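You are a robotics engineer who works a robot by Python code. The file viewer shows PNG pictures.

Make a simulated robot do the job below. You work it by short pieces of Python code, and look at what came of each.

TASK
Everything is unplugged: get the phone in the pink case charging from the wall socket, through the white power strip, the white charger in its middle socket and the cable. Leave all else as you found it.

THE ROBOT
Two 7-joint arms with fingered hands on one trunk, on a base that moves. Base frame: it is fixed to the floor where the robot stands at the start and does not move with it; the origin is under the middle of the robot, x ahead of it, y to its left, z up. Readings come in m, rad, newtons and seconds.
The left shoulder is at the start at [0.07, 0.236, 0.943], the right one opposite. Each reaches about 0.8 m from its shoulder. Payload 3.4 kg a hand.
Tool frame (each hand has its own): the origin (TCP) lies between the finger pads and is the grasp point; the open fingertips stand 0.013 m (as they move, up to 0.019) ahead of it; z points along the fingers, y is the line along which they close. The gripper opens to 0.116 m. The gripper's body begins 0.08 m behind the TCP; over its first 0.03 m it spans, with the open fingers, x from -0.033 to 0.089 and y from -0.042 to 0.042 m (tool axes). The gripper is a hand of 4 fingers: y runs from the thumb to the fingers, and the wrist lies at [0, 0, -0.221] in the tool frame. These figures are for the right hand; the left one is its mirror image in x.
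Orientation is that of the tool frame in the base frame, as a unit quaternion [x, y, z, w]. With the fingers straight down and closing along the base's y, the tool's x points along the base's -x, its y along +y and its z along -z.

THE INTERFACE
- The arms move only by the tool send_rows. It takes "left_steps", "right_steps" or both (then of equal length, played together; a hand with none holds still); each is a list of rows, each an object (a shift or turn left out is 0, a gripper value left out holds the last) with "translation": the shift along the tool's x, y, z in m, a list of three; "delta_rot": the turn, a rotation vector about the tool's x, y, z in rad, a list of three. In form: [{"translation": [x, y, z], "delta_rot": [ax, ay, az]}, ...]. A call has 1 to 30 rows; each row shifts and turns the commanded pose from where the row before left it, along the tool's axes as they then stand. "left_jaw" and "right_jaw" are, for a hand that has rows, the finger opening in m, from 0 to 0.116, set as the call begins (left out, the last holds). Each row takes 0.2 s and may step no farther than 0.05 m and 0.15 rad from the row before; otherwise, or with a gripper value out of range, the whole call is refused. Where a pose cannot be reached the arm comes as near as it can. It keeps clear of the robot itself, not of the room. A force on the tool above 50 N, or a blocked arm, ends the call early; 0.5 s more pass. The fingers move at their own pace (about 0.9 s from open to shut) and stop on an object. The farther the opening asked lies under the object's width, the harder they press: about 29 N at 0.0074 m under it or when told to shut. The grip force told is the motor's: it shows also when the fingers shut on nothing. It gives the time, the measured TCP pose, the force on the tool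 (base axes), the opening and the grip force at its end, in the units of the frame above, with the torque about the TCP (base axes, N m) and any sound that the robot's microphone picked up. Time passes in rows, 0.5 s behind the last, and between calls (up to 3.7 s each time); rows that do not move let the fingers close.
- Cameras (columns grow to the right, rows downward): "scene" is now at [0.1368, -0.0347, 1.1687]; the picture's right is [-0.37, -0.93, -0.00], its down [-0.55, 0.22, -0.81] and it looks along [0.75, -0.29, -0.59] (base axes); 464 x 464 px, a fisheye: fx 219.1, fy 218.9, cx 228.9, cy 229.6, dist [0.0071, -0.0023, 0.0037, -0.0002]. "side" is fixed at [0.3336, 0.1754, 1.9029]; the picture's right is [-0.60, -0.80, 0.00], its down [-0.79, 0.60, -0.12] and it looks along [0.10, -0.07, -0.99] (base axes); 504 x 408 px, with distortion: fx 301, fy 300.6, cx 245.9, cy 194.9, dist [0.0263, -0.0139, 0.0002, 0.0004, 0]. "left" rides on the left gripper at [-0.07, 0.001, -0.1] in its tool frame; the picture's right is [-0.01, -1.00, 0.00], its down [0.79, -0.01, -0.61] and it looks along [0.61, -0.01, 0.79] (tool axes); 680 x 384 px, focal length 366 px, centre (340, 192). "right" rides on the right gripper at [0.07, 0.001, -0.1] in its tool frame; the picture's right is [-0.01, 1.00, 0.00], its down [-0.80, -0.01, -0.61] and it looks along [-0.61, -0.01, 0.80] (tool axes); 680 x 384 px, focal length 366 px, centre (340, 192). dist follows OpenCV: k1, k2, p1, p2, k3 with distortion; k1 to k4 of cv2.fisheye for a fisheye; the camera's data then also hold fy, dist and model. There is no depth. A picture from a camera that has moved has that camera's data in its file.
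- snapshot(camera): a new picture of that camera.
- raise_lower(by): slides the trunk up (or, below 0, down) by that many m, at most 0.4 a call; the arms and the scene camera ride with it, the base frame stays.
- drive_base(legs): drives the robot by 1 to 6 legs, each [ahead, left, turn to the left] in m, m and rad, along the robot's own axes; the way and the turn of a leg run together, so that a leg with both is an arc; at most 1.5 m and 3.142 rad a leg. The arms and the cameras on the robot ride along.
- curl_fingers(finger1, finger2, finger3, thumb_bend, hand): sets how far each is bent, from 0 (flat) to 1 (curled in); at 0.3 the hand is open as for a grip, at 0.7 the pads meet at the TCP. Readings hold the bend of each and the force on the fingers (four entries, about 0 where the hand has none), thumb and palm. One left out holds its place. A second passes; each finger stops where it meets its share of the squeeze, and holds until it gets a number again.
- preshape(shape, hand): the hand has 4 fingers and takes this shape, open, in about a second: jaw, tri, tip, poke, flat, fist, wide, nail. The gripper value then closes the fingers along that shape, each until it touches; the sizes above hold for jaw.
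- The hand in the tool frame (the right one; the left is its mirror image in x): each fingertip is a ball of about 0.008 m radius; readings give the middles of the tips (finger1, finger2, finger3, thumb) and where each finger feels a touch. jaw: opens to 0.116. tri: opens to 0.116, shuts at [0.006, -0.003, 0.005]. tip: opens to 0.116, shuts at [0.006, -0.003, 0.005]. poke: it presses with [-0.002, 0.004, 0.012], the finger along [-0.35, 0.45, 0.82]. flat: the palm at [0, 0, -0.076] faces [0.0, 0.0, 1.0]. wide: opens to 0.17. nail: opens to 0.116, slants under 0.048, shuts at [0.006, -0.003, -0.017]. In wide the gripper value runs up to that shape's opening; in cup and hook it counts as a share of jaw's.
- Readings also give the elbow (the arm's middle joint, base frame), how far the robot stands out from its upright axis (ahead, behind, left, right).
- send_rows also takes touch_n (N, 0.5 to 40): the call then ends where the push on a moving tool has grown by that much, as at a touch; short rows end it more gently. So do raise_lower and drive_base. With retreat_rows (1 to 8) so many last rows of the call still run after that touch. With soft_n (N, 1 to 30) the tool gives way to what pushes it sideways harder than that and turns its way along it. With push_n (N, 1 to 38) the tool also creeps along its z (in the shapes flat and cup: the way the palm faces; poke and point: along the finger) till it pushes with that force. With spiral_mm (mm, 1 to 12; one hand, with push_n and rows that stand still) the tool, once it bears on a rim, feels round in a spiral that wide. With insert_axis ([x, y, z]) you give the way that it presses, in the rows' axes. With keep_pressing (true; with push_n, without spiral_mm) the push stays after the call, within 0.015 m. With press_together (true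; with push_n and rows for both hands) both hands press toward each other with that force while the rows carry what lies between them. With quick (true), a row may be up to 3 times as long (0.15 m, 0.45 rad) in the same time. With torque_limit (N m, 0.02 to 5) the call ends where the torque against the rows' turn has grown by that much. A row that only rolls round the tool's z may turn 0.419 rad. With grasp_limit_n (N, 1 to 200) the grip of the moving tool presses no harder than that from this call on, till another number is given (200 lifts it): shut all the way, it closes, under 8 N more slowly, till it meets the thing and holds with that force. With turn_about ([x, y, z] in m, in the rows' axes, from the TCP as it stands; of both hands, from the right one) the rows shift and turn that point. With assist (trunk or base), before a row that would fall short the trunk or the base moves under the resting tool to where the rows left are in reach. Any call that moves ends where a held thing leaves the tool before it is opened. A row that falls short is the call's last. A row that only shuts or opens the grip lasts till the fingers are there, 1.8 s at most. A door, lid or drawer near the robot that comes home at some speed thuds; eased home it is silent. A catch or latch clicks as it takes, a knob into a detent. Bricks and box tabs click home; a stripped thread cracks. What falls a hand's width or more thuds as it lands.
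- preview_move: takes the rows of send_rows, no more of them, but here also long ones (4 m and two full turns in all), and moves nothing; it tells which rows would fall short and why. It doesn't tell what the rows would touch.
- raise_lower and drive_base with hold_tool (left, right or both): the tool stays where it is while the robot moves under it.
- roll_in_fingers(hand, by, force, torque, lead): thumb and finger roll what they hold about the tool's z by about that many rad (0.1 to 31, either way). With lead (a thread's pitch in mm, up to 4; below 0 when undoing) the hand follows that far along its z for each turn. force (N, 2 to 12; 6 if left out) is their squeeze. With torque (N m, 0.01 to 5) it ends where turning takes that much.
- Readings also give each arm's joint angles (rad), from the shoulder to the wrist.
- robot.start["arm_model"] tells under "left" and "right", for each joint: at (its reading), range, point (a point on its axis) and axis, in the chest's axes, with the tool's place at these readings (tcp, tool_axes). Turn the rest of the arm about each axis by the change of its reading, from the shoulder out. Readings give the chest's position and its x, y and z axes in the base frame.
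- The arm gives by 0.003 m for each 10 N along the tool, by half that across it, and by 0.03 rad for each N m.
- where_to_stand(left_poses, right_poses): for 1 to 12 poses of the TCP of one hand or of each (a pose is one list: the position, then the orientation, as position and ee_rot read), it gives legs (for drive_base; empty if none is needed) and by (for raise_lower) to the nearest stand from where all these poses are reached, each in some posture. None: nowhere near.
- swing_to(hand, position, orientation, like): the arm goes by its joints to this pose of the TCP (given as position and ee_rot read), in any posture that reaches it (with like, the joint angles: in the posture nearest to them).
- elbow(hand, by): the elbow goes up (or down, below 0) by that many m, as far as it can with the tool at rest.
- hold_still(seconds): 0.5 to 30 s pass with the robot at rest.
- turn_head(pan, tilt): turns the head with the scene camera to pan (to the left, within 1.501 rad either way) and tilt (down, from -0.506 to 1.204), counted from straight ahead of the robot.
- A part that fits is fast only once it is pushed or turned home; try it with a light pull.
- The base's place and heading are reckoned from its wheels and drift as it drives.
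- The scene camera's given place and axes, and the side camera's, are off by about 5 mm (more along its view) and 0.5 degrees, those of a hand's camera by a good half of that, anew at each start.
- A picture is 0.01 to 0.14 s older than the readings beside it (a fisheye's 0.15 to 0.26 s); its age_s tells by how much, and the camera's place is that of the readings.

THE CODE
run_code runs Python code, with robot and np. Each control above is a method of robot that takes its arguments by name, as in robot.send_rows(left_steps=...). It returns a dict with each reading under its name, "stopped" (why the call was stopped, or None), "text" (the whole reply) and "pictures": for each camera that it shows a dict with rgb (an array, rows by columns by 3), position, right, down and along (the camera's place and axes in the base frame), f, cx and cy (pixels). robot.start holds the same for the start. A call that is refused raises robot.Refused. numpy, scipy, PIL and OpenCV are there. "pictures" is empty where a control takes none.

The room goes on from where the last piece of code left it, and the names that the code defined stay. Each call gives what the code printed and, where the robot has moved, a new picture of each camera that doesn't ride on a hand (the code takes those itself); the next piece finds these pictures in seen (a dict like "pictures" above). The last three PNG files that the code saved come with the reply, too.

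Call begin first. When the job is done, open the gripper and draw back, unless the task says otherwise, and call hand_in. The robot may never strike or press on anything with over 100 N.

Request:
begin()

```text
The code runs in /workdir/runs/start0.
time_s: 0.0
left_position: [0.4548, -0.0045, 0.9942]
left_ee_rot: [0.0, 1.0, 0.001, 0.001]
left_force: [0.7, -1.3, -0.3]
left_torque: [-0.03, 0.03, 0.04]
left_finger_gap: 0.1157
left_finger_force: 0.0
left_shape: jaw
left_bend: [0.3, 0.3, 0.3, 0.3]
left_finger forces: [0.0, 0.0, 0.0, 0.0, 0.0, 0.0]
left_fingertips: [[-0.0192, 0.0664, 0.0051], [0.0182, 0.0665, 0.0044], [0.0189, -0.0656, 0.0056], [-0.0188, -0.0657, 0.0054]]
left_joint angles: [2.065, 0.073, -1.354, 1.058, -1.23, 2.011, -0.454]
left_elbow: [0.31, 0.2253, 1.079]
right_position: [0.3653, -0.3839, 0.9726]
right_ee_rot: [0.0, 1.0, 0.001, 0.0]
right_force: [-0.6, -0.5, 0.1]
right_torque: [-0.04, 0.03, 0.02]
right_finger_gap: 0.1159
right_finger_force: 0.1
right_shape: jaw
right_bend: [0.3, 0.3, 0.3, 0.3]
right_finger forces: [0.1, 0.0, 0.0, 0.0, 0.0, 0.0]
right_fingertips: [[0.0191, 0.0661, 0.0052], [-0.0191, 0.066, 0.0052], [-0.0197, -0.0655, 0.0053], [0.0188, -0.066, 0.0047]]
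right_joint angles: [0.127, 2.224, 0.239, 1.761, -0.848, 1.761, 1.873]
right_elbow: [0.0756, -0.4521, 1.1181]
trunk travel left (down, up): [-0.45, 0.49]
robot x, y, heading: [-0.0019, 0.0014, -0.002]
stands out: [0.55, 0.263, 0.298, 0.524]
chest position: [0.0029, -0.0019, 0.9434]
chest axes: [[1.0, 0.0, -0.0023], [0.0, 1.0, 0.0014], [0.0023, -0.0014, 1.0]]
head pan, tilt: [-0.374, 0.628]
at 0 s; pictures: scene, side
```

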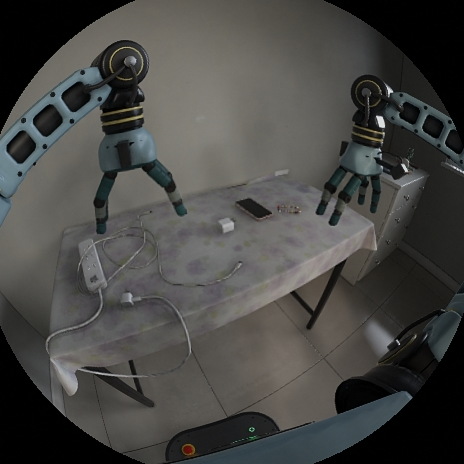

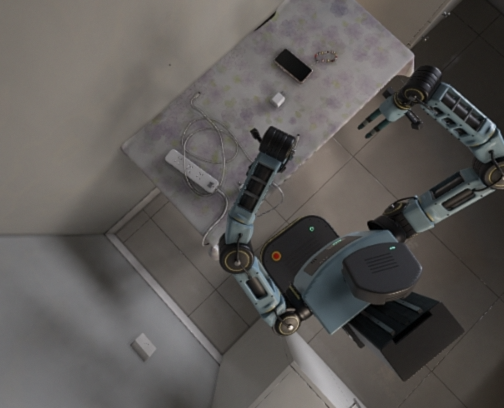

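```python
import numpy as np, cv2, json
from PIL import Image
print(robot.start.keys())
for k,v in robot.start['pictures'].items():
    print(k,{a:(b if a!='rgb' else b.shape) for a,b in v.items()})
print(robot.start['arm_model'])
def save(p,name,scale=2,crop=None):
    im=p['rgb'] if isinstance(p,dict) else p
    if crop: im=im[crop[1]:crop[3],crop[0]:crop[2]]
    im=cv2.resize(im,None,fx=scale,fy=scale,interpolation=cv2.INTER_CUBIC)
    Image.fromarray(im).save(name)
save(robot.start['pictures']['scene'],'a.png',2.5)
save(robot.start['pictures']['side'],'b.png',2.5)
l=robot.snapshot(camera='left'); r=robot.snapshot(camera='right')
print(l.keys()); print(l['text'])
save(np.vstack([l['pictures']['left']['rgb'],r['pictures']['right']['rgb']]),'c.png',1.5)
```

```text
dict_keys(['stopped', 'text', 'time_s', 'left_position', 'left_ee_rot', 'left_force', 'left_torque', 'left_finger_gap', 'left_finger_force', 'left_shape', 'left_bend', 'left_finger forces', 'left_fingertips', 'left_joint angles', 'left_elbow', 'right_position', 'right_ee_rot', 'right_force', 'right_torque', 'right_finger_gap', 'right_finger_force', 'right_shape', 'right_bend', 'right_finger forces', 'right_fingertips', 'right_joint angles', 'right_elbow', 'trunk travel left (down, up)', 'robot x, y, heading', 'stands out', 'chest position', 'chest axes', 'head pan, tilt', 'pictures', 'arm_model'])
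scene {'position': array([ 0.1368, -0.0347,  1.1687]), 'right': array([-3.657e-01, -9.307e-01, -5.000e-04]), 'down': array([-0.5489,  0.2161, -0.8075]), 'along': array([ 0.7517, -0.295 , -0.5899]), 'f': 219.1, 'cx': 228.9, 'cy': 229.6, 'fy': 218.9, 'dist': array([ 0.0071, -0.0023,  0.0037, -0.0002]), 'model': 'fisheye', 'age_s': 0.157, 'rgb': (464, 464, 3)}
right {'position': array([ 0.2968, -0.3825,  1.0708]), 'right': array([0.0087, 1.    , 0.0025]), 'down': array([ 0.7951, -0.0084,  0.6064]), 'along': array([ 0.6065, -0.0034, -0.7951]), 'f': 366.0, 'cx': 340.0, 'cy': 192.0, 'age_s': 0.031, 'rgb': (384, 680, 3)}
left {'position': array([ 0.5233, -0.0046,  1.0944]), 'right': array([ 0.008 , -1.    , -0.0013]), 'down': array([-0.7947, -0.0071,  0.607 ]), 'along': array([-0.607 , -0.0039, -0.7947]), 'f': 366.0, 'cx': 340.0, 'cy': 192.0, 'age_s': 0.052, 'rgb': (384, 680, 3)}
side {'position': array([0.3336, 0.1754, 1.9029]), 'right': array([-0.5996, -0.8003,  0.    ]), 'down': array([-0.7945,  0.5952, -0.1206]), 'along': array([ 0.0965, -0.0723, -0.9927]), 'f': 301.0, 'cx': 245.9, 'cy': 194.9, 'fy': 300.6, 'dist': array([ 0.0263, -0.0139,  0.0002,  0.0004,  0.    ]), 'model': 'radial', 'age_s': 0.028, 'rgb': (408, 504, 3)}
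{'left': {'at': [2.0649, 0.07295, -1.35438, 1.05819, -1.23081, 2.0101, -0.45466], 'range': [[-1.15192, 2.96706], [-0.40143, 2.56563], [-2.56563, 2.56563], [0.03491, 2.51327], [-2.86234, 2.86234], [-2.00713, 2.00713], [-3.00197, 3.00197]], 'point': [[0.0679, 0.1705, 0.0], [0.0679, 0.2374, -0.0001], [0.1398, 0.2435, 0.0389], [0.3066, 0.2296, 0.1362], [0.3675, 0.1663, 0.1865], [0.4491, -0.0014, 0.2749], [0.4493, -0.0015, 0.2199]], 'axis': [[0.0, -1.0, 0.0014], [-0.4762, 0.0012, 0.8793], [-0.877, -0.0736, -0.4748], [0.4789, -0.2153, -0.8511], [-0.3957, 0.8125, -0.4282], [0.8985, 0.439, 0.0027], [-0.0038, 0.0017, 1.0]], 'slides': [False, False, False, False, False, False, False], 'tcp': [0.45, -0.0018, 0.0534], 'tool_axes': [[-1.0, 0.0002, -0.0038], [0.0002, 1.0, -0.0017], [0.0038, -0.0017, -1.0]]}, 'right': {'at': [0.12741, 2.22355, 0.23963, 1.76174, -0.84771, 1.76104, 1.87326], 'range': [[-1.15192, 2.96706], [-0.40143, 2.56563], [-2.56563, 2.56563], [0.03491, 2.51327], [-2.86234, 2.86234], [-2.00713, 2.00713], [-3.00197, 3.00197]], 'point': [[0.0679, -0.1679, 0.0005], [0.0679, -0.2348, 0.0006], [0.0614, -0.2999, 0.0501], [0.0733, -0.4477, 0.1746], [0.1672, -0.4408, 0.2119], [0.3605, -0.3804, 0.2516], [0.3607, -0.3805, 0.1966]], 'axis': [[0.0, -1.0, 0.0014], [-0.9916, -0.0002, -0.1294], [-0.0786, -0.7936, 0.6034], [-0.3353, 0.591, 0.7337], [0.9367, 0.2926, 0.1923], [-0.2976, 0.9547, -0.0031], [0.004, -0.002, -1.0]], 'slides': [False, False, False, False, False, False, False], 'tcp': [0.3613, -0.3809, 0.0302], 'tool_axes': [[-1.0, 0.0002, -0.004], [0.0002, 1.0, -0.002], [0.004, -0.002, -1.0]]}}
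dict_keys(['stopped', 'text', 'taken', 'pictures'])
taken
at 0 s; pictures: a.png, b.png, c.png
```

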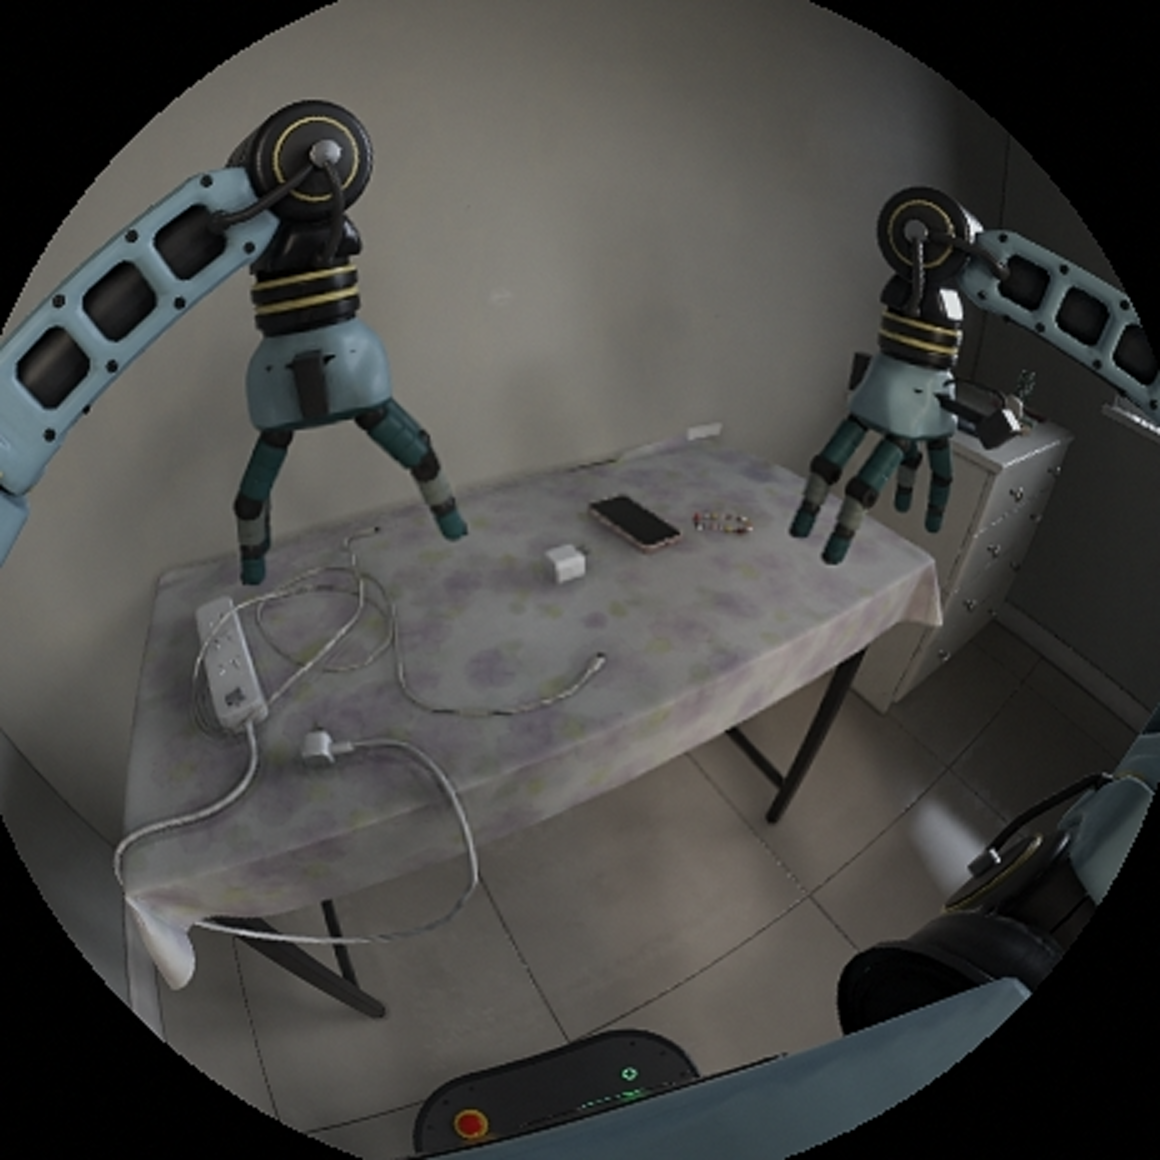

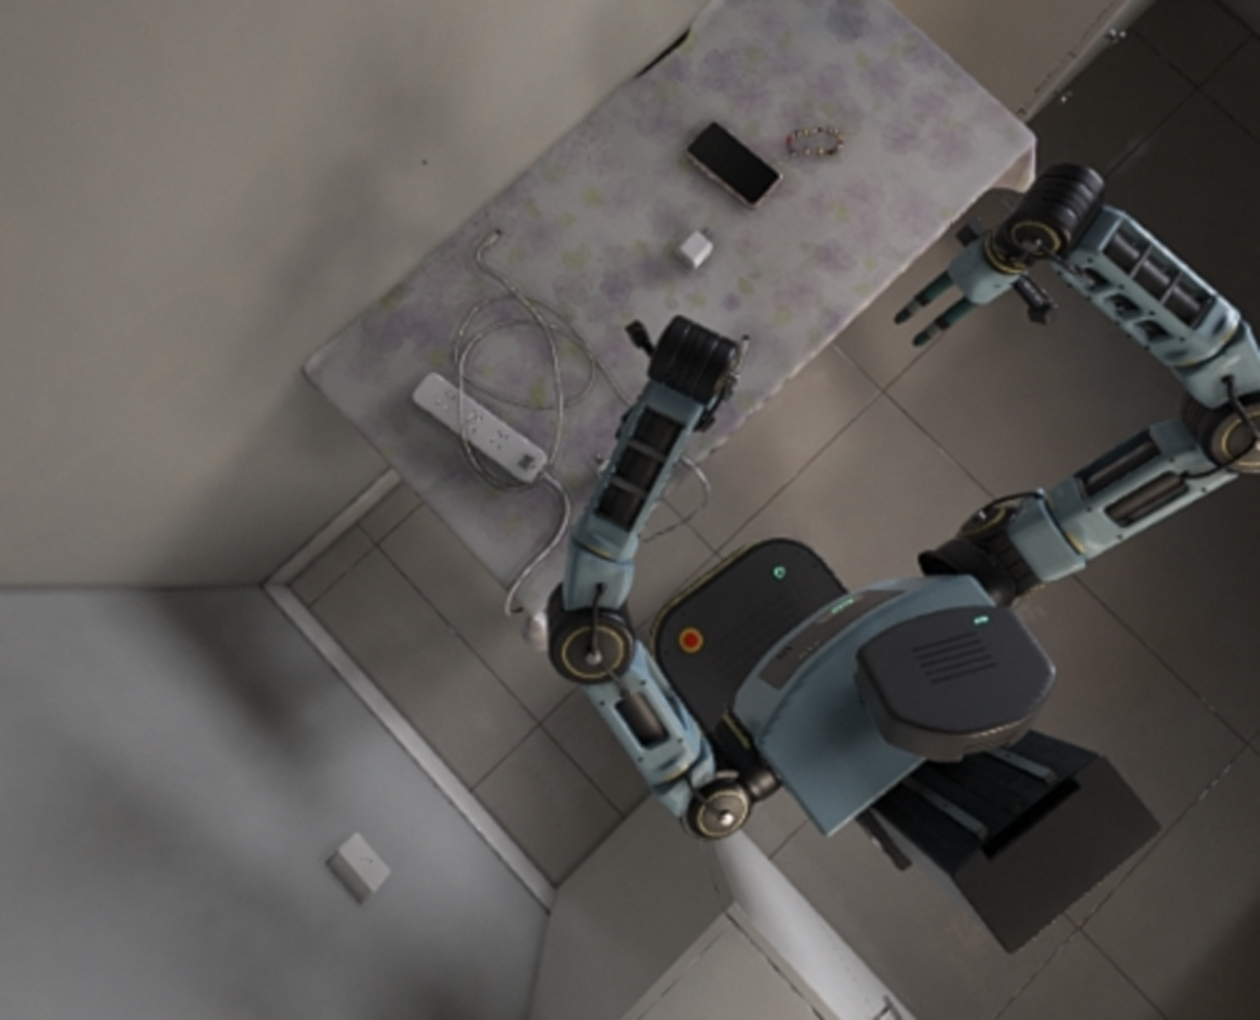

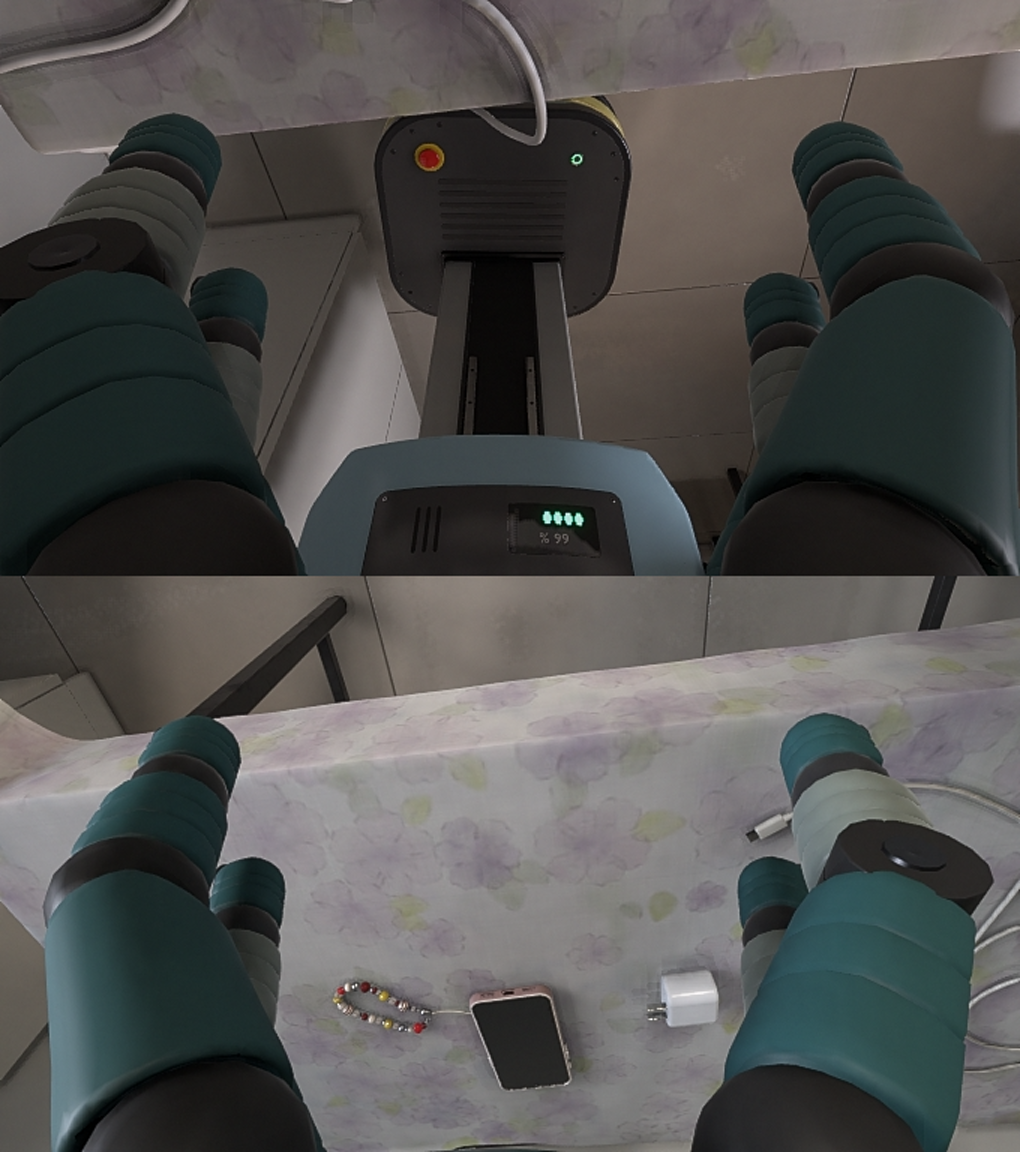

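```python
from scipy.spatial.transform import Rotation as Rot
np.set_printoptions(precision=4,suppress=True,linewidth=150)
def ray(p,u,v):
    f=p['f'];fy=p.get('fy',f)
    K=np.array([[f,0,p['cx']],[0,fy,p['cy']],[0,0,1.]])
    m=p.get('model')
    if m=='fisheye':
        x=(u-p['cx'])/f;y=(v-p['cy'])/fy;td=np.hypot(x,y);k=p['dist'];t=td
        for _ in range(20):
            t=td/(1+k[0]*t**2+k[1]*t**4+k[2]*t**6+k[3]*t**8)
        d=np.array([np.sin(t)*x/max(td,1e-9),np.sin(t)*y/max(td,1e-9),np.cos(t)])
    elif m=='radial':
        q=cv2.undistortPoints(np.array([[[u,v]]],float),K,np.array(p['dist']))[0,0]; d=np.array([q[0],q[1],1])
    else:
        d=np.array([(u-p['cx'])/f,(v-p['cy'])/fy,1])
    w=d[0]*np.array(p['right'])+d[1]*np.array(p['down'])+d[2]*np.array(p['along'])
    return np.array(p['position']),w/np.linalg.norm(w)
def proj(p,P):
    P=np.atleast_2d(P)-np.array(p['position'])
    c=np.stack([P@p['right'],P@p['down'],P@p['along']],1)
    f=p['f'];fy=p.get('fy',f);m=p.get('model')
    if m=='fisheye':
        r=np.hypot(c[:,0],c[:,1]);t=np.arctan2(r,c[:,2]);k=p['dist']
        td=t*(1+k[0]*t**2+k[1]*t**4+k[2]*t**6+k[3]*t**8)
        x=c[:,0]/np.maximum(r,1e-9)*td;y=c[:,1]/np.maximum(r,1e-9)*td
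    else:
        x=c[:,0]/c[:,2];y=c[:,1]/c[:,2]
        if m=='radial':
            k=p['dist'];r2=x*x+y*y;s=1+k[0]*r2+k[1]*r2**2+k[4]*r2**3
            x,y=x*s+2*k[2]*x*y+k[3]*(r2+2*x*x),y*s+k[2]*(r2+2*y*y)+2*k[3]*x*y
    return np.stack([x*f+p['cx'],y*fy+p['cy']],1)
def onz(p,u,v,z):
    o,d=ray(p,u,v);return o+d*(z-o[2])/d[2]
def onplane(p,u,v,P0,n):
    o,d=ray(p,u,v);return o+d*((np.array(P0)-o)@n)/(d@n)
def tri(*obs):
    A=np.zeros((3,3));b=np.zeros(3);L=[]
    for p,u,v in obs:
        o,d=ray(p,u,v);M=np.eye(3)-np.outer(d,d);A+=M;b+=M@o;L.append((o,M))
    X=np.linalg.solve(A,b)
    return X,[round(float(np.linalg.norm(M@(X-o))),4) for o,M in L]
S0=robot.start['pictures']
print('phone',tri((S0['scene'],634/2.5,522/2.5),(S0['side'],733/2.5,164/2.5),(S0['right'],520/1.5,(1040-576)/1.5)))
print('corner far left',tri((S0['scene'],160/2.5,574/2.5),(S0['side'],304/2.5,368/2.5)))
print('corner near right',tri((S0['scene'],934/2.5,558/2.5),(S0['side'],1034/2.5,136/2.5)))
ims=[]
H={}
for pan,tilt in [(0.9,0.4),(-0.6,0.4)]:
    r=robot.turn_head(pan=pan,tilt=tilt)
    p=robot.snapshot(camera='scene')['pictures']['scene'];H[pan]=p
    save(p,f'h{pan}.png',2.5)
```

```text
phone (array([ 0.7524, -0.376 ,  0.754 ]), [0.0011, 0.0007, 0.0007])
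corner far left (array([0.8848, 0.362 , 0.7633]), [0.0047, 0.0047])
corner near right (array([ 0.4982, -0.7939,  0.7514]), [0.0005, 0.0005])
at 4 s; pictures: scene, side, h0.9.png, h-0.6.png
```

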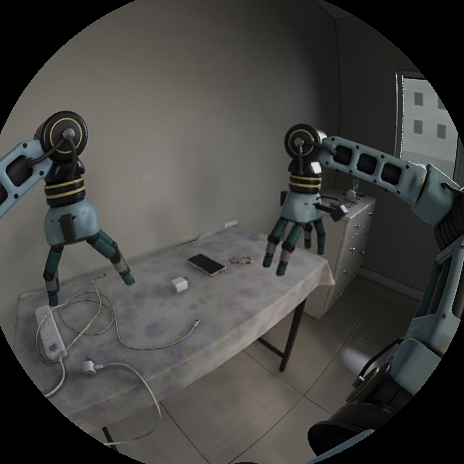

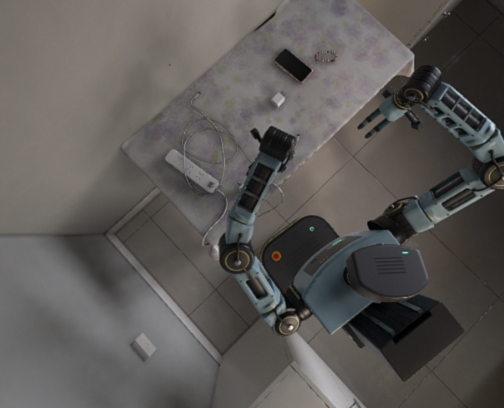

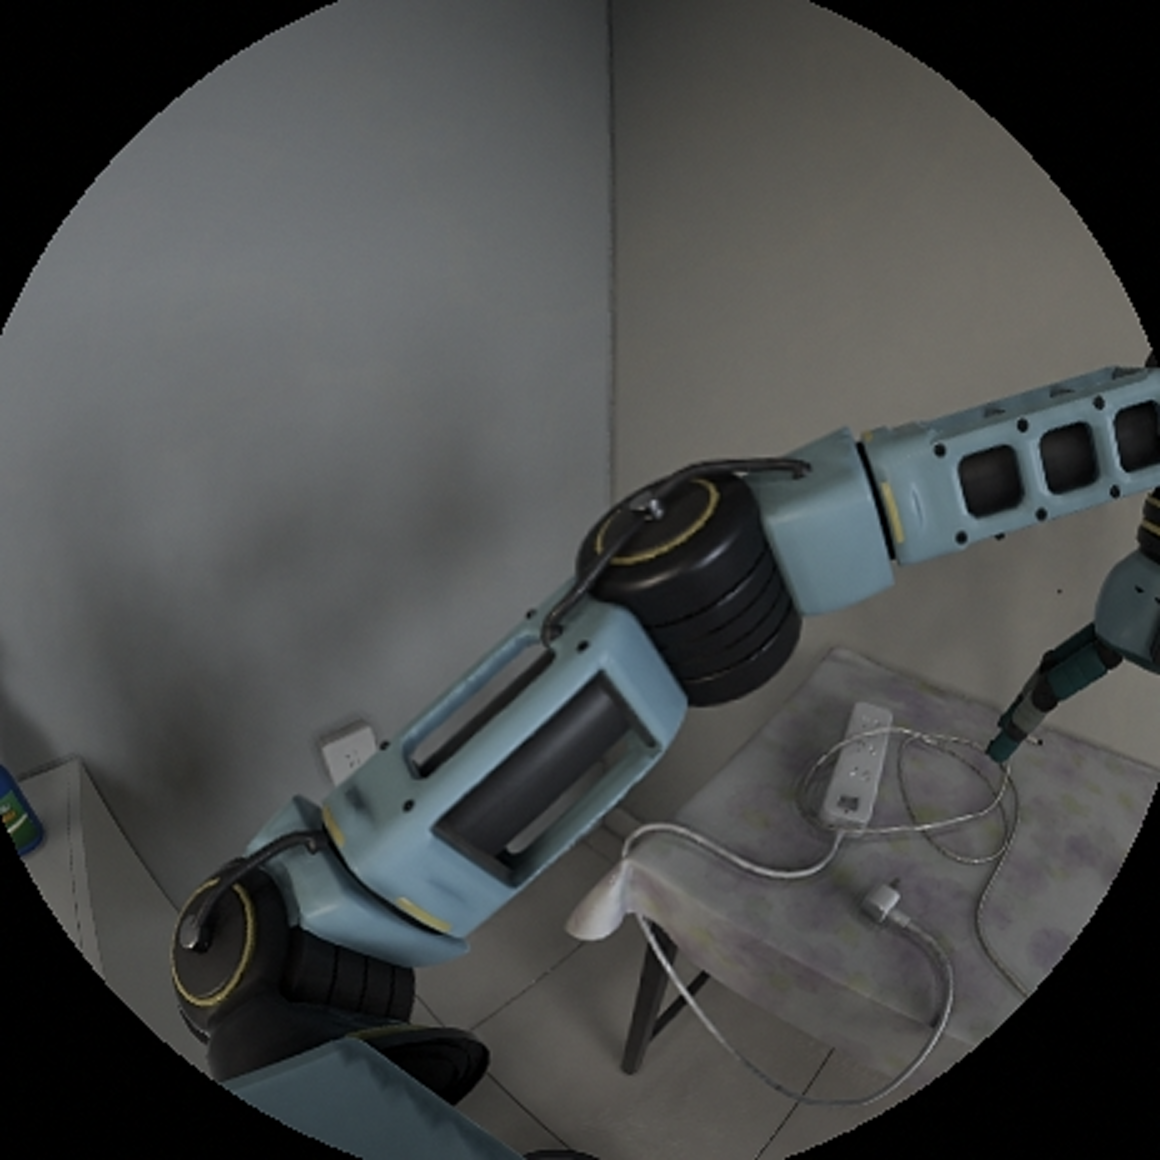

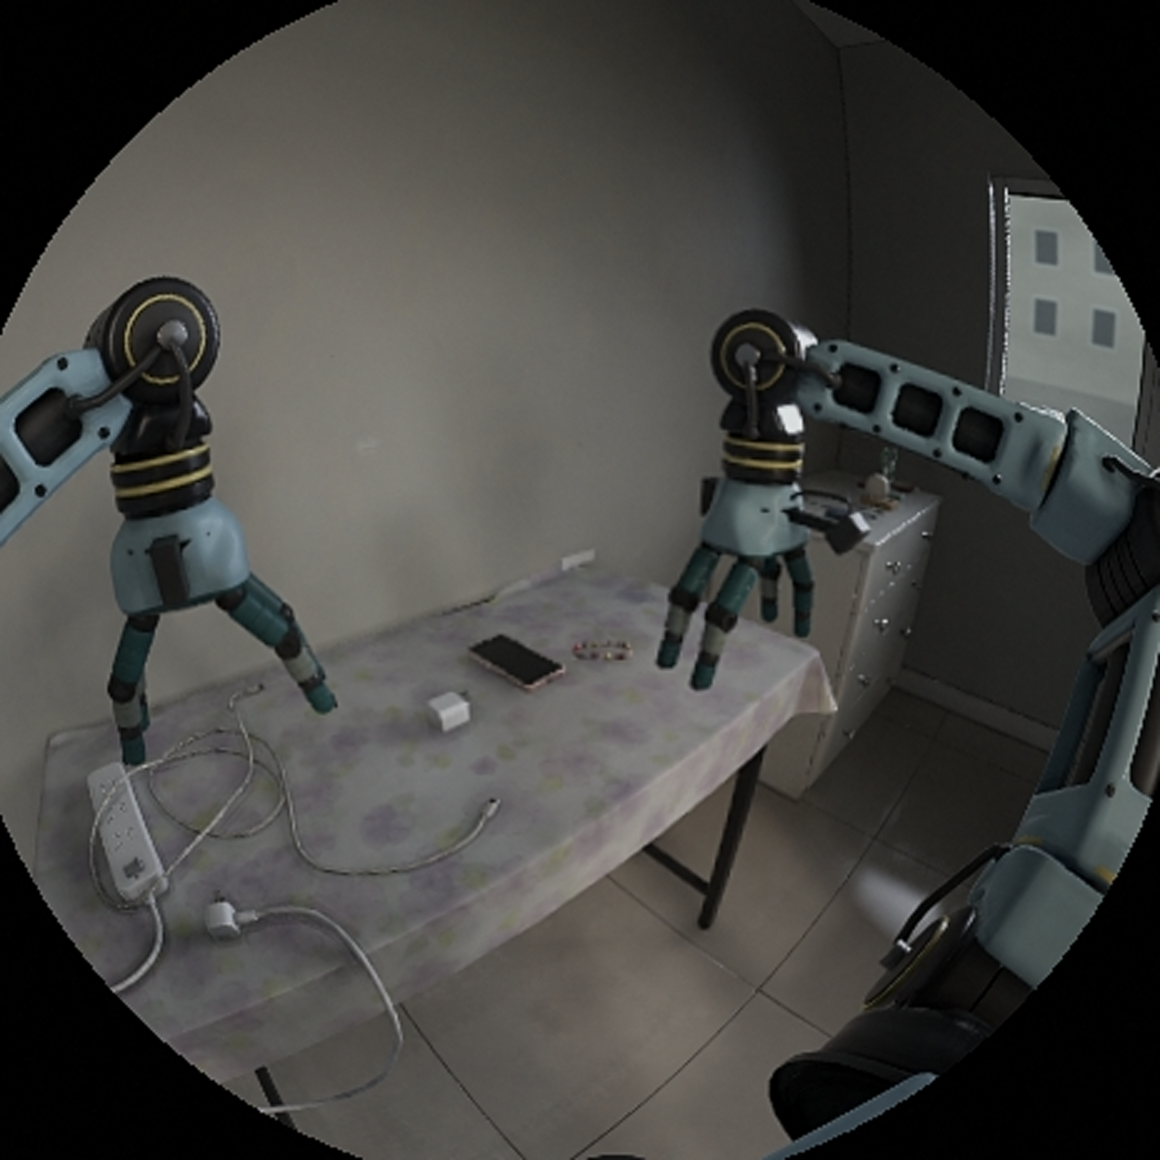

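```python
sd=S0['side']
print('socket',tri((H[0.9],352/2.5,757/2.5),(sd,364/2.5,866/2.5)))
for n,(u,v) in dict(corner=(266,584),skirt=(552,908),skirtback=(392,470),cab=(700,790)).items(): print(n,onz(sd,u/2.5,v/2.5,0.04))
for n,(u,v) in dict(fl=(304,368),nl=(520,600),nr=(1034,136),fr=(720,0),strip1=(425,388),strip2=(535,468),charger=(695,248),e1=(495,237),e2=(745,340),plug=(603,463)).items(): print(n,onz(sd,u/2.5,v/2.5,0.755))
print('cab corner',tri((H[0.9],80/2.5,757/2.5),(sd,730/2.5,905/2.5)))
def ortho(p,x0,x1,y0,y1,z,res=0.001,grid=0.1):
    xs=np.arange(x1,x0,-res);ys=np.arange(y1,y0,-res)
    X,Y=np.meshgrid(xs,ys,indexing='ij')
    uv=proj(p,np.stack([X.ravel(),Y.ravel(),np.full(X.size,z)],1)).astype(np.float32)
    im=cv2.remap(p['rgb'],uv[:,0].reshape(X.shape),uv[:,1].reshape(X.shape),cv2.INTER_CUBIC)
    im=np.ascontiguousarray(im)
    if grid:
        ov=im.copy()
        for x in np.arange(np.ceil(x0/grid)*grid,x1,grid):
            r=int(round((x1-x)/res));cv2.line(ov,(0,r),(im.shape[1],r),(0,255,255),1);cv2.putText(im,f'{x:.3f}',(2,r-2),0,0.4,(255,255,0),1);cv2.putText(ov,f'{x:.3f}',(2,r-2),0,0.4,(255,255,0),1)
        for y in np.arange(np.ceil(y0/grid)*grid,y1,grid):
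            c=int(round((y1-y)/res));cv2.line(ov,(c,0),(c,im.shape[0]),(0,255,255),1);cv2.putText(im,f'{y:.3f}',(c+2,12),0,0.4,(255,255,0),1);cv2.putText(ov,f'{y:.3f}',(c+2,12),0,0.4,(255,255,0),1)
        im=cv2.addWeighted(im,0.75,ov,0.25,0)
    return im
def gam(im,g=0.7): return (255*(im/255.)**g).astype(np.uint8)
save(gam(ortho(sd,-0.2,1.1,-0.9,1.0,0.75,0.0015)),'a.png',1)
save(gam(ortho(S0['scene'],0.2,1.1,-0.9,0.5,0.75,0.001)),'b.png',1)
```

```text
socket (array([0.2146, 0.7684, 0.623 ]), [0.006, 0.006])
corner [0.835  0.8648 0.04  ]
skirt [-0.1857  0.7466  0.04  ]
skirtback [0.8829 0.4587 0.04  ]
cab [-0.1849  0.3118  0.04  ]
fl [0.8862 0.3673 0.755 ]
nl [0.3936 0.3089 0.755 ]
nr [ 0.4973 -0.7913  0.755 ]
fr [ 0.9912 -0.5343  0.755 ]
strip1 [0.7475 0.235  0.755 ]
strip2 [0.5428 0.1722 0.755 ]
charger [ 0.6764 -0.2412  0.755 ]
e1 [0.8824 0.0032 0.755 ]
e2 [ 0.5093 -0.2119  0.755 ]
plug [0.4863 0.0837 0.755 ]
cab corner (array([0.0097, 0.2834, 1.0683]), [0.0161, 0.0161])
at 4 s; pictures: a.png, b.png
```

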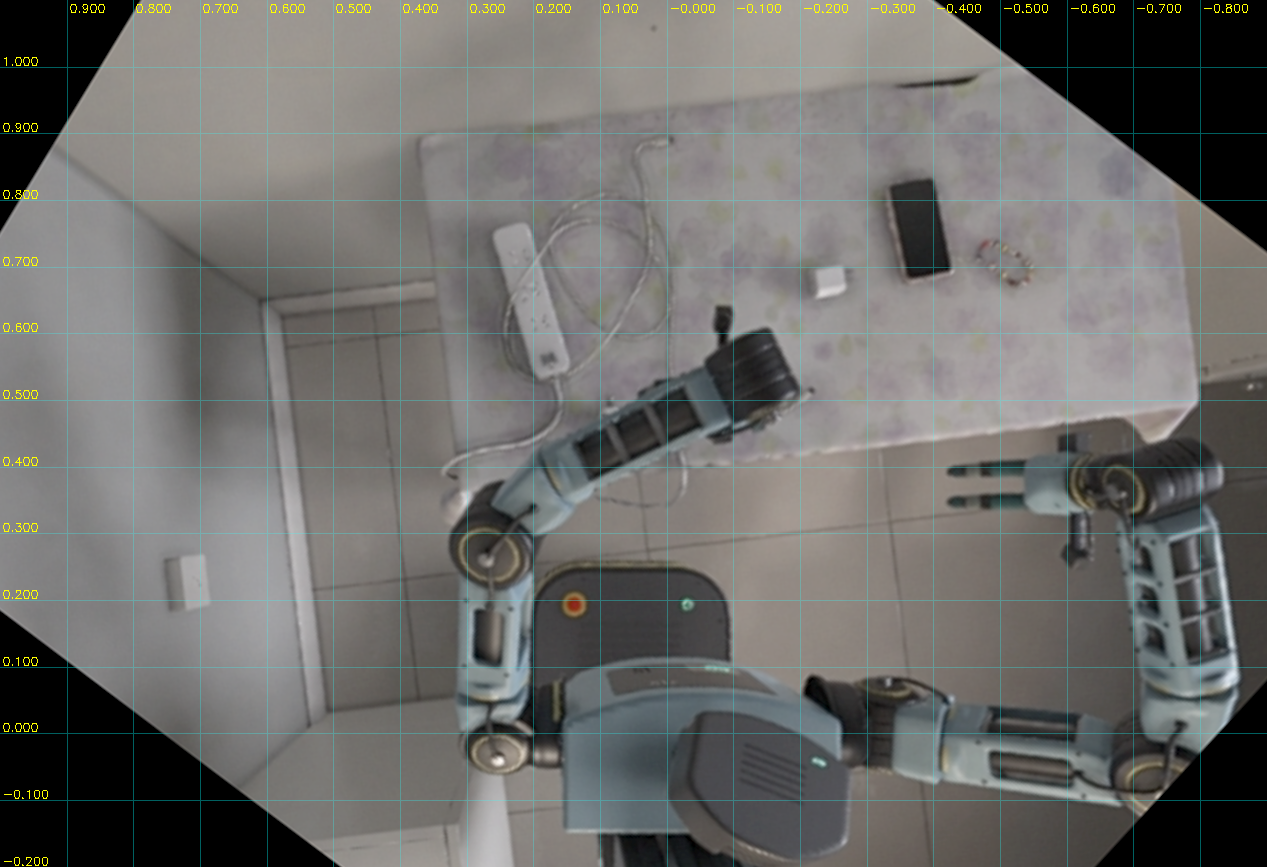

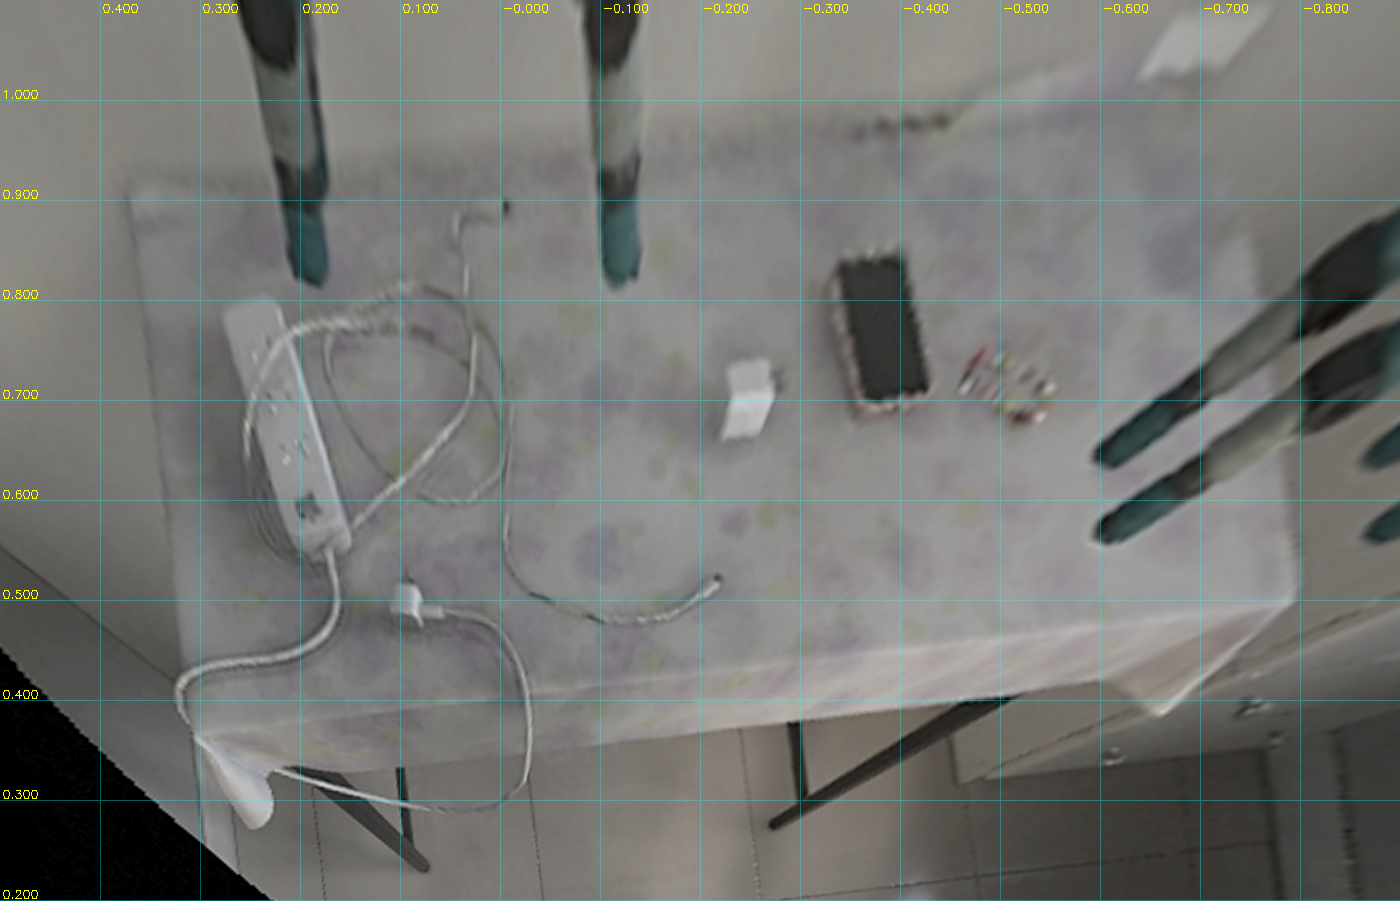

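```python
ST={k:v for k,v in robot.start.items() if k not in('pictures','arm_model')}
def upd(r):
    for k,v in r.items():
        if k not in('pictures',): ST[k]=v
    return r
upd(r)
def pose(h): return np.array(ST[h+'_position'],float),Rot.from_quat(ST[h+'_ee_rot']).as_matrix()
def RV(v): return Rot.from_rotvec(np.array(v,float)).as_matrix()
def Rz(a): return RV([0,0,a])
def Ry(a): return RV([0,a,0])
def Rx(a): return RV([a,0,0])
def unit(v): v=np.array(v,float);return v/np.linalg.norm(v)
DOWN=np.diag([-1.,1,-1])
def frame(z,y=None,x=None):
    z=unit(z)
    if y is not None:
        y=np.array(y,float);y=unit(y-z*(y@z));x=np.cross(y,z)
    else:
        x=np.array(x,float);x=unit(x-z*(x@z));y=np.cross(z,x)
    return np.stack([x,y,z],1)
def mkrows(p0,R0,way,step=0.03,rstep=0.1,n=None):
    rows=[];p,R=p0.copy(),R0.copy()
    for p1,R1 in way:
        p1=np.array(p1,float)
        if R1 is None:R1=R
        rv=Rot.from_matrix(R.T@R1).as_rotvec();d=p1-p
        k=n or max(1,int(np.ceil(np.linalg.norm(d)/step)),int(np.ceil(np.linalg.norm(rv)/rstep)))
        for i in range(k):
            rows.append({'translation':[float(a) for a in R.T@(d/k)],'delta_rot':[float(a) for a in rv/k]})
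            R=R@RV(rv/k)
        p=p1
    return rows
def brief(r,h):
    p,R=pose(h)
    print(f"[{h}] t={ST['time_s']} p={p} z={R[:,2].round(3)} y={R[:,1].round(3)} F={ST[h+'_force']} T={ST[h+'_torque']} gap={ST[h+'_finger_gap']} gf={ST[h+'_finger_force']} stop={r.get('stopped')}")
    extra=[l for l in r['text'].split('\n') if l and not l.startswith(('left_','right_','time_s','trunk travel','robot x','stands out','chest','head pan'))]
    if extra: print('   ',extra)
def go(h,p=None,R=None,way=None,jaw=None,step=0.03,rstep=0.1,still=0,quiet=False,**kw):
    p0,R0=pose(h)
    if way is None: way=[(p0 if p is None else p,R)]
    rows=mkrows(p0,R0,way,step,rstep)+[{} for _ in range(still)]
    rows=[x if x else {'translation':[0,0,0]} for x in rows]
    for i in range(0,len(rows),30):
        a={h+'_steps':rows[i:i+30]}
        if jaw is not None:a[h+'_jaw']=jaw
        r=upd(robot.send_rows(**a,**kw))
        if r['stopped']:break
    if not quiet or r['stopped']:brief(r,h)
    return r
def prev(h,way):
    p0,R0=pose(h);rows=mkrows(p0,R0,way,0.08,0.3)
    r=robot.preview_move(**{h+'_steps':rows[:30]});print(len(rows),r['text']);return r
def snap(c): return robot.snapshot(camera=c)['pictures'][c]
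def Q(R): return [float(a) for a in Rot.from_matrix(R).as_quat()]
CAMP={'left':np.array([-0.07,0.001,-0.1]),'right':np.array([0.07,0.001,-0.1])}
CAMA={'left':unit([0.61,-0.01,0.79]),'right':unit([-0.61,-0.01,0.80])}
def lookpose(h,target,dist,R):
    return np.array(target)-R@CAMA[h]*dist-R@CAMP[h]
# left: fingers tilted forward so that the camera looks straight down
R1=Ry(-0.6)@DOWN
p1=lookpose('left',[0.64,0.19,0.76],0.26,R1);print(p1,R1@CAMA['left'])
prev('left',[(p1,R1)])
```

```text
[0.6536 0.1916 0.8975] [-0.0575 -0.01   -0.9983]
4 every row is in reach
left fingertips at the last pose, as now bent (base frame): [[0.671, 0.259, 0.904], [0.64, 0.258, 0.883], [0.64, 0.126, 0.883], [0.671, 0.127, 0.905]]
at 4 s; pictures: scene, side
```

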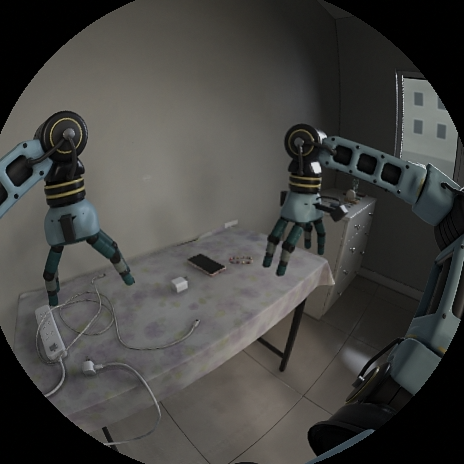

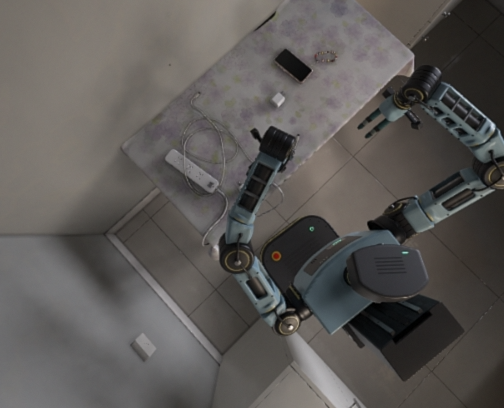

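```python
upd(robot.turn_head(pan=0.0,tilt=0.7))
go('left',p1,R1)
upd(robot.preshape(shape='wide',hand='left'))
A1=snap('left');save(A1,'a.png',2)
print(ST['left_joint angles'],ST['chest position'])
```

```text
[left] t=8.2 p=[0.6531 0.1914 0.8974] z=[ 0.562 -0.001 -0.827] y=[0.004 1.    0.001] F=[-0.2, 0.0, -0.2] T=[0.03, 0.0, 0.01] gap=0.1157 gf=0.0 stop=None
    ["left joints allow a turn about the tool's z of: [2.094, -3.84]"]
[1.972, 0.646, -1.726, 1.405, -1.686, 1.274, -0.785] [0.0021, -0.0011, 0.9424]
at 9 s; pictures: scene, side, a.png
```

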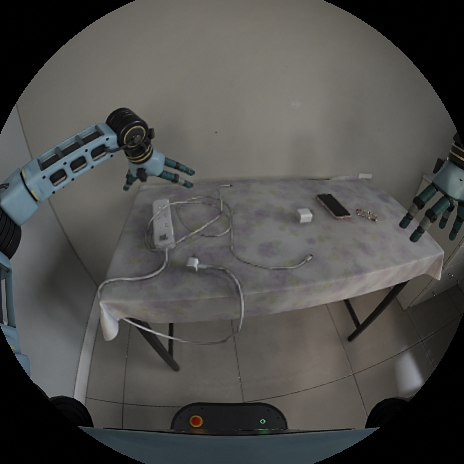

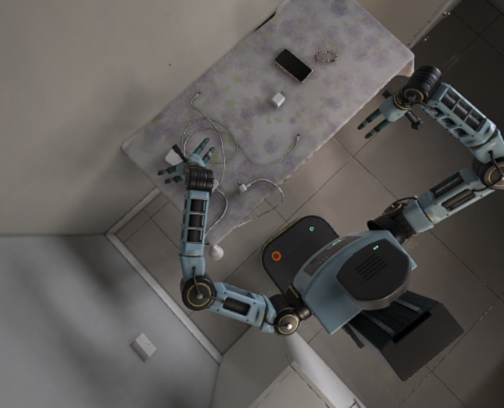

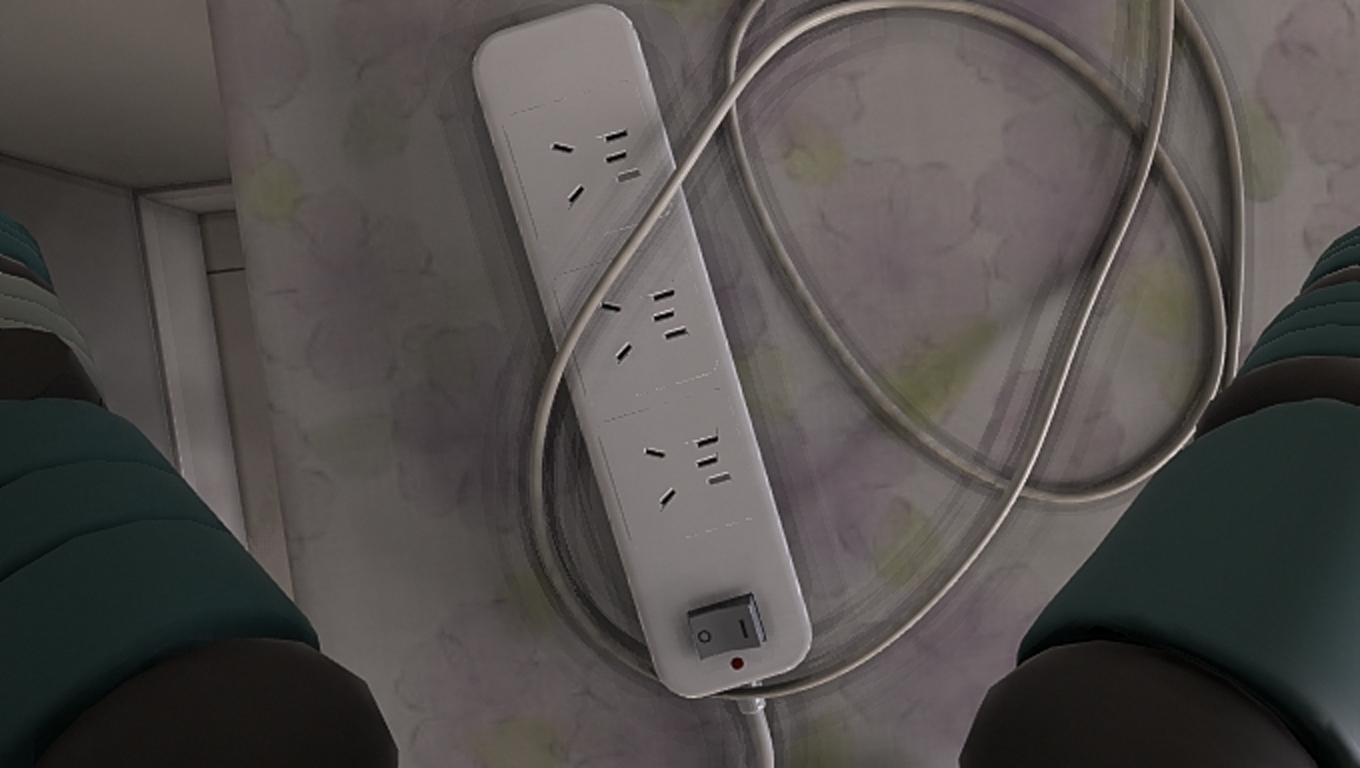

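```python
go('left',lookpose('left',[0.52,0.13,0.76],0.22,R1),R1)
A2=snap('left');save(A2,'a.png',2)
R2=Ry(-0.2)@DOWN
go('left',lookpose('left',[0.48,0.09,0.76],0.20,R2),R2)
A3=snap('left');save(A3,'b.png',2)
```

```text
[left] t=10.7 p=[0.5317 0.1313 0.8582] z=[ 0.572  0.006 -0.82 ] y=[-0.007  1.     0.002] F=[0.5, -0.3, -0.3] T=[-0.03, 0.02, 0.0] gap=0.17 gf=0.0 stop=None
    ["left joints allow a turn about the tool's z of: [2.618, -3.316]"]
[left] t=12.3 p=[0.5194 0.0911 0.8285] z=[ 0.195 -0.    -0.981] y=[0.002 1.    0.   ] F=[-0.7, 0.1, -0.2] T=[-0.02, 0.03, -0.01] gap=0.17 gf=0.0 stop=None
    ["left joints allow a turn about the tool's z of: [2.443, -3.491]"]
at 12 s; pictures: scene, side, a.png, b.png
```

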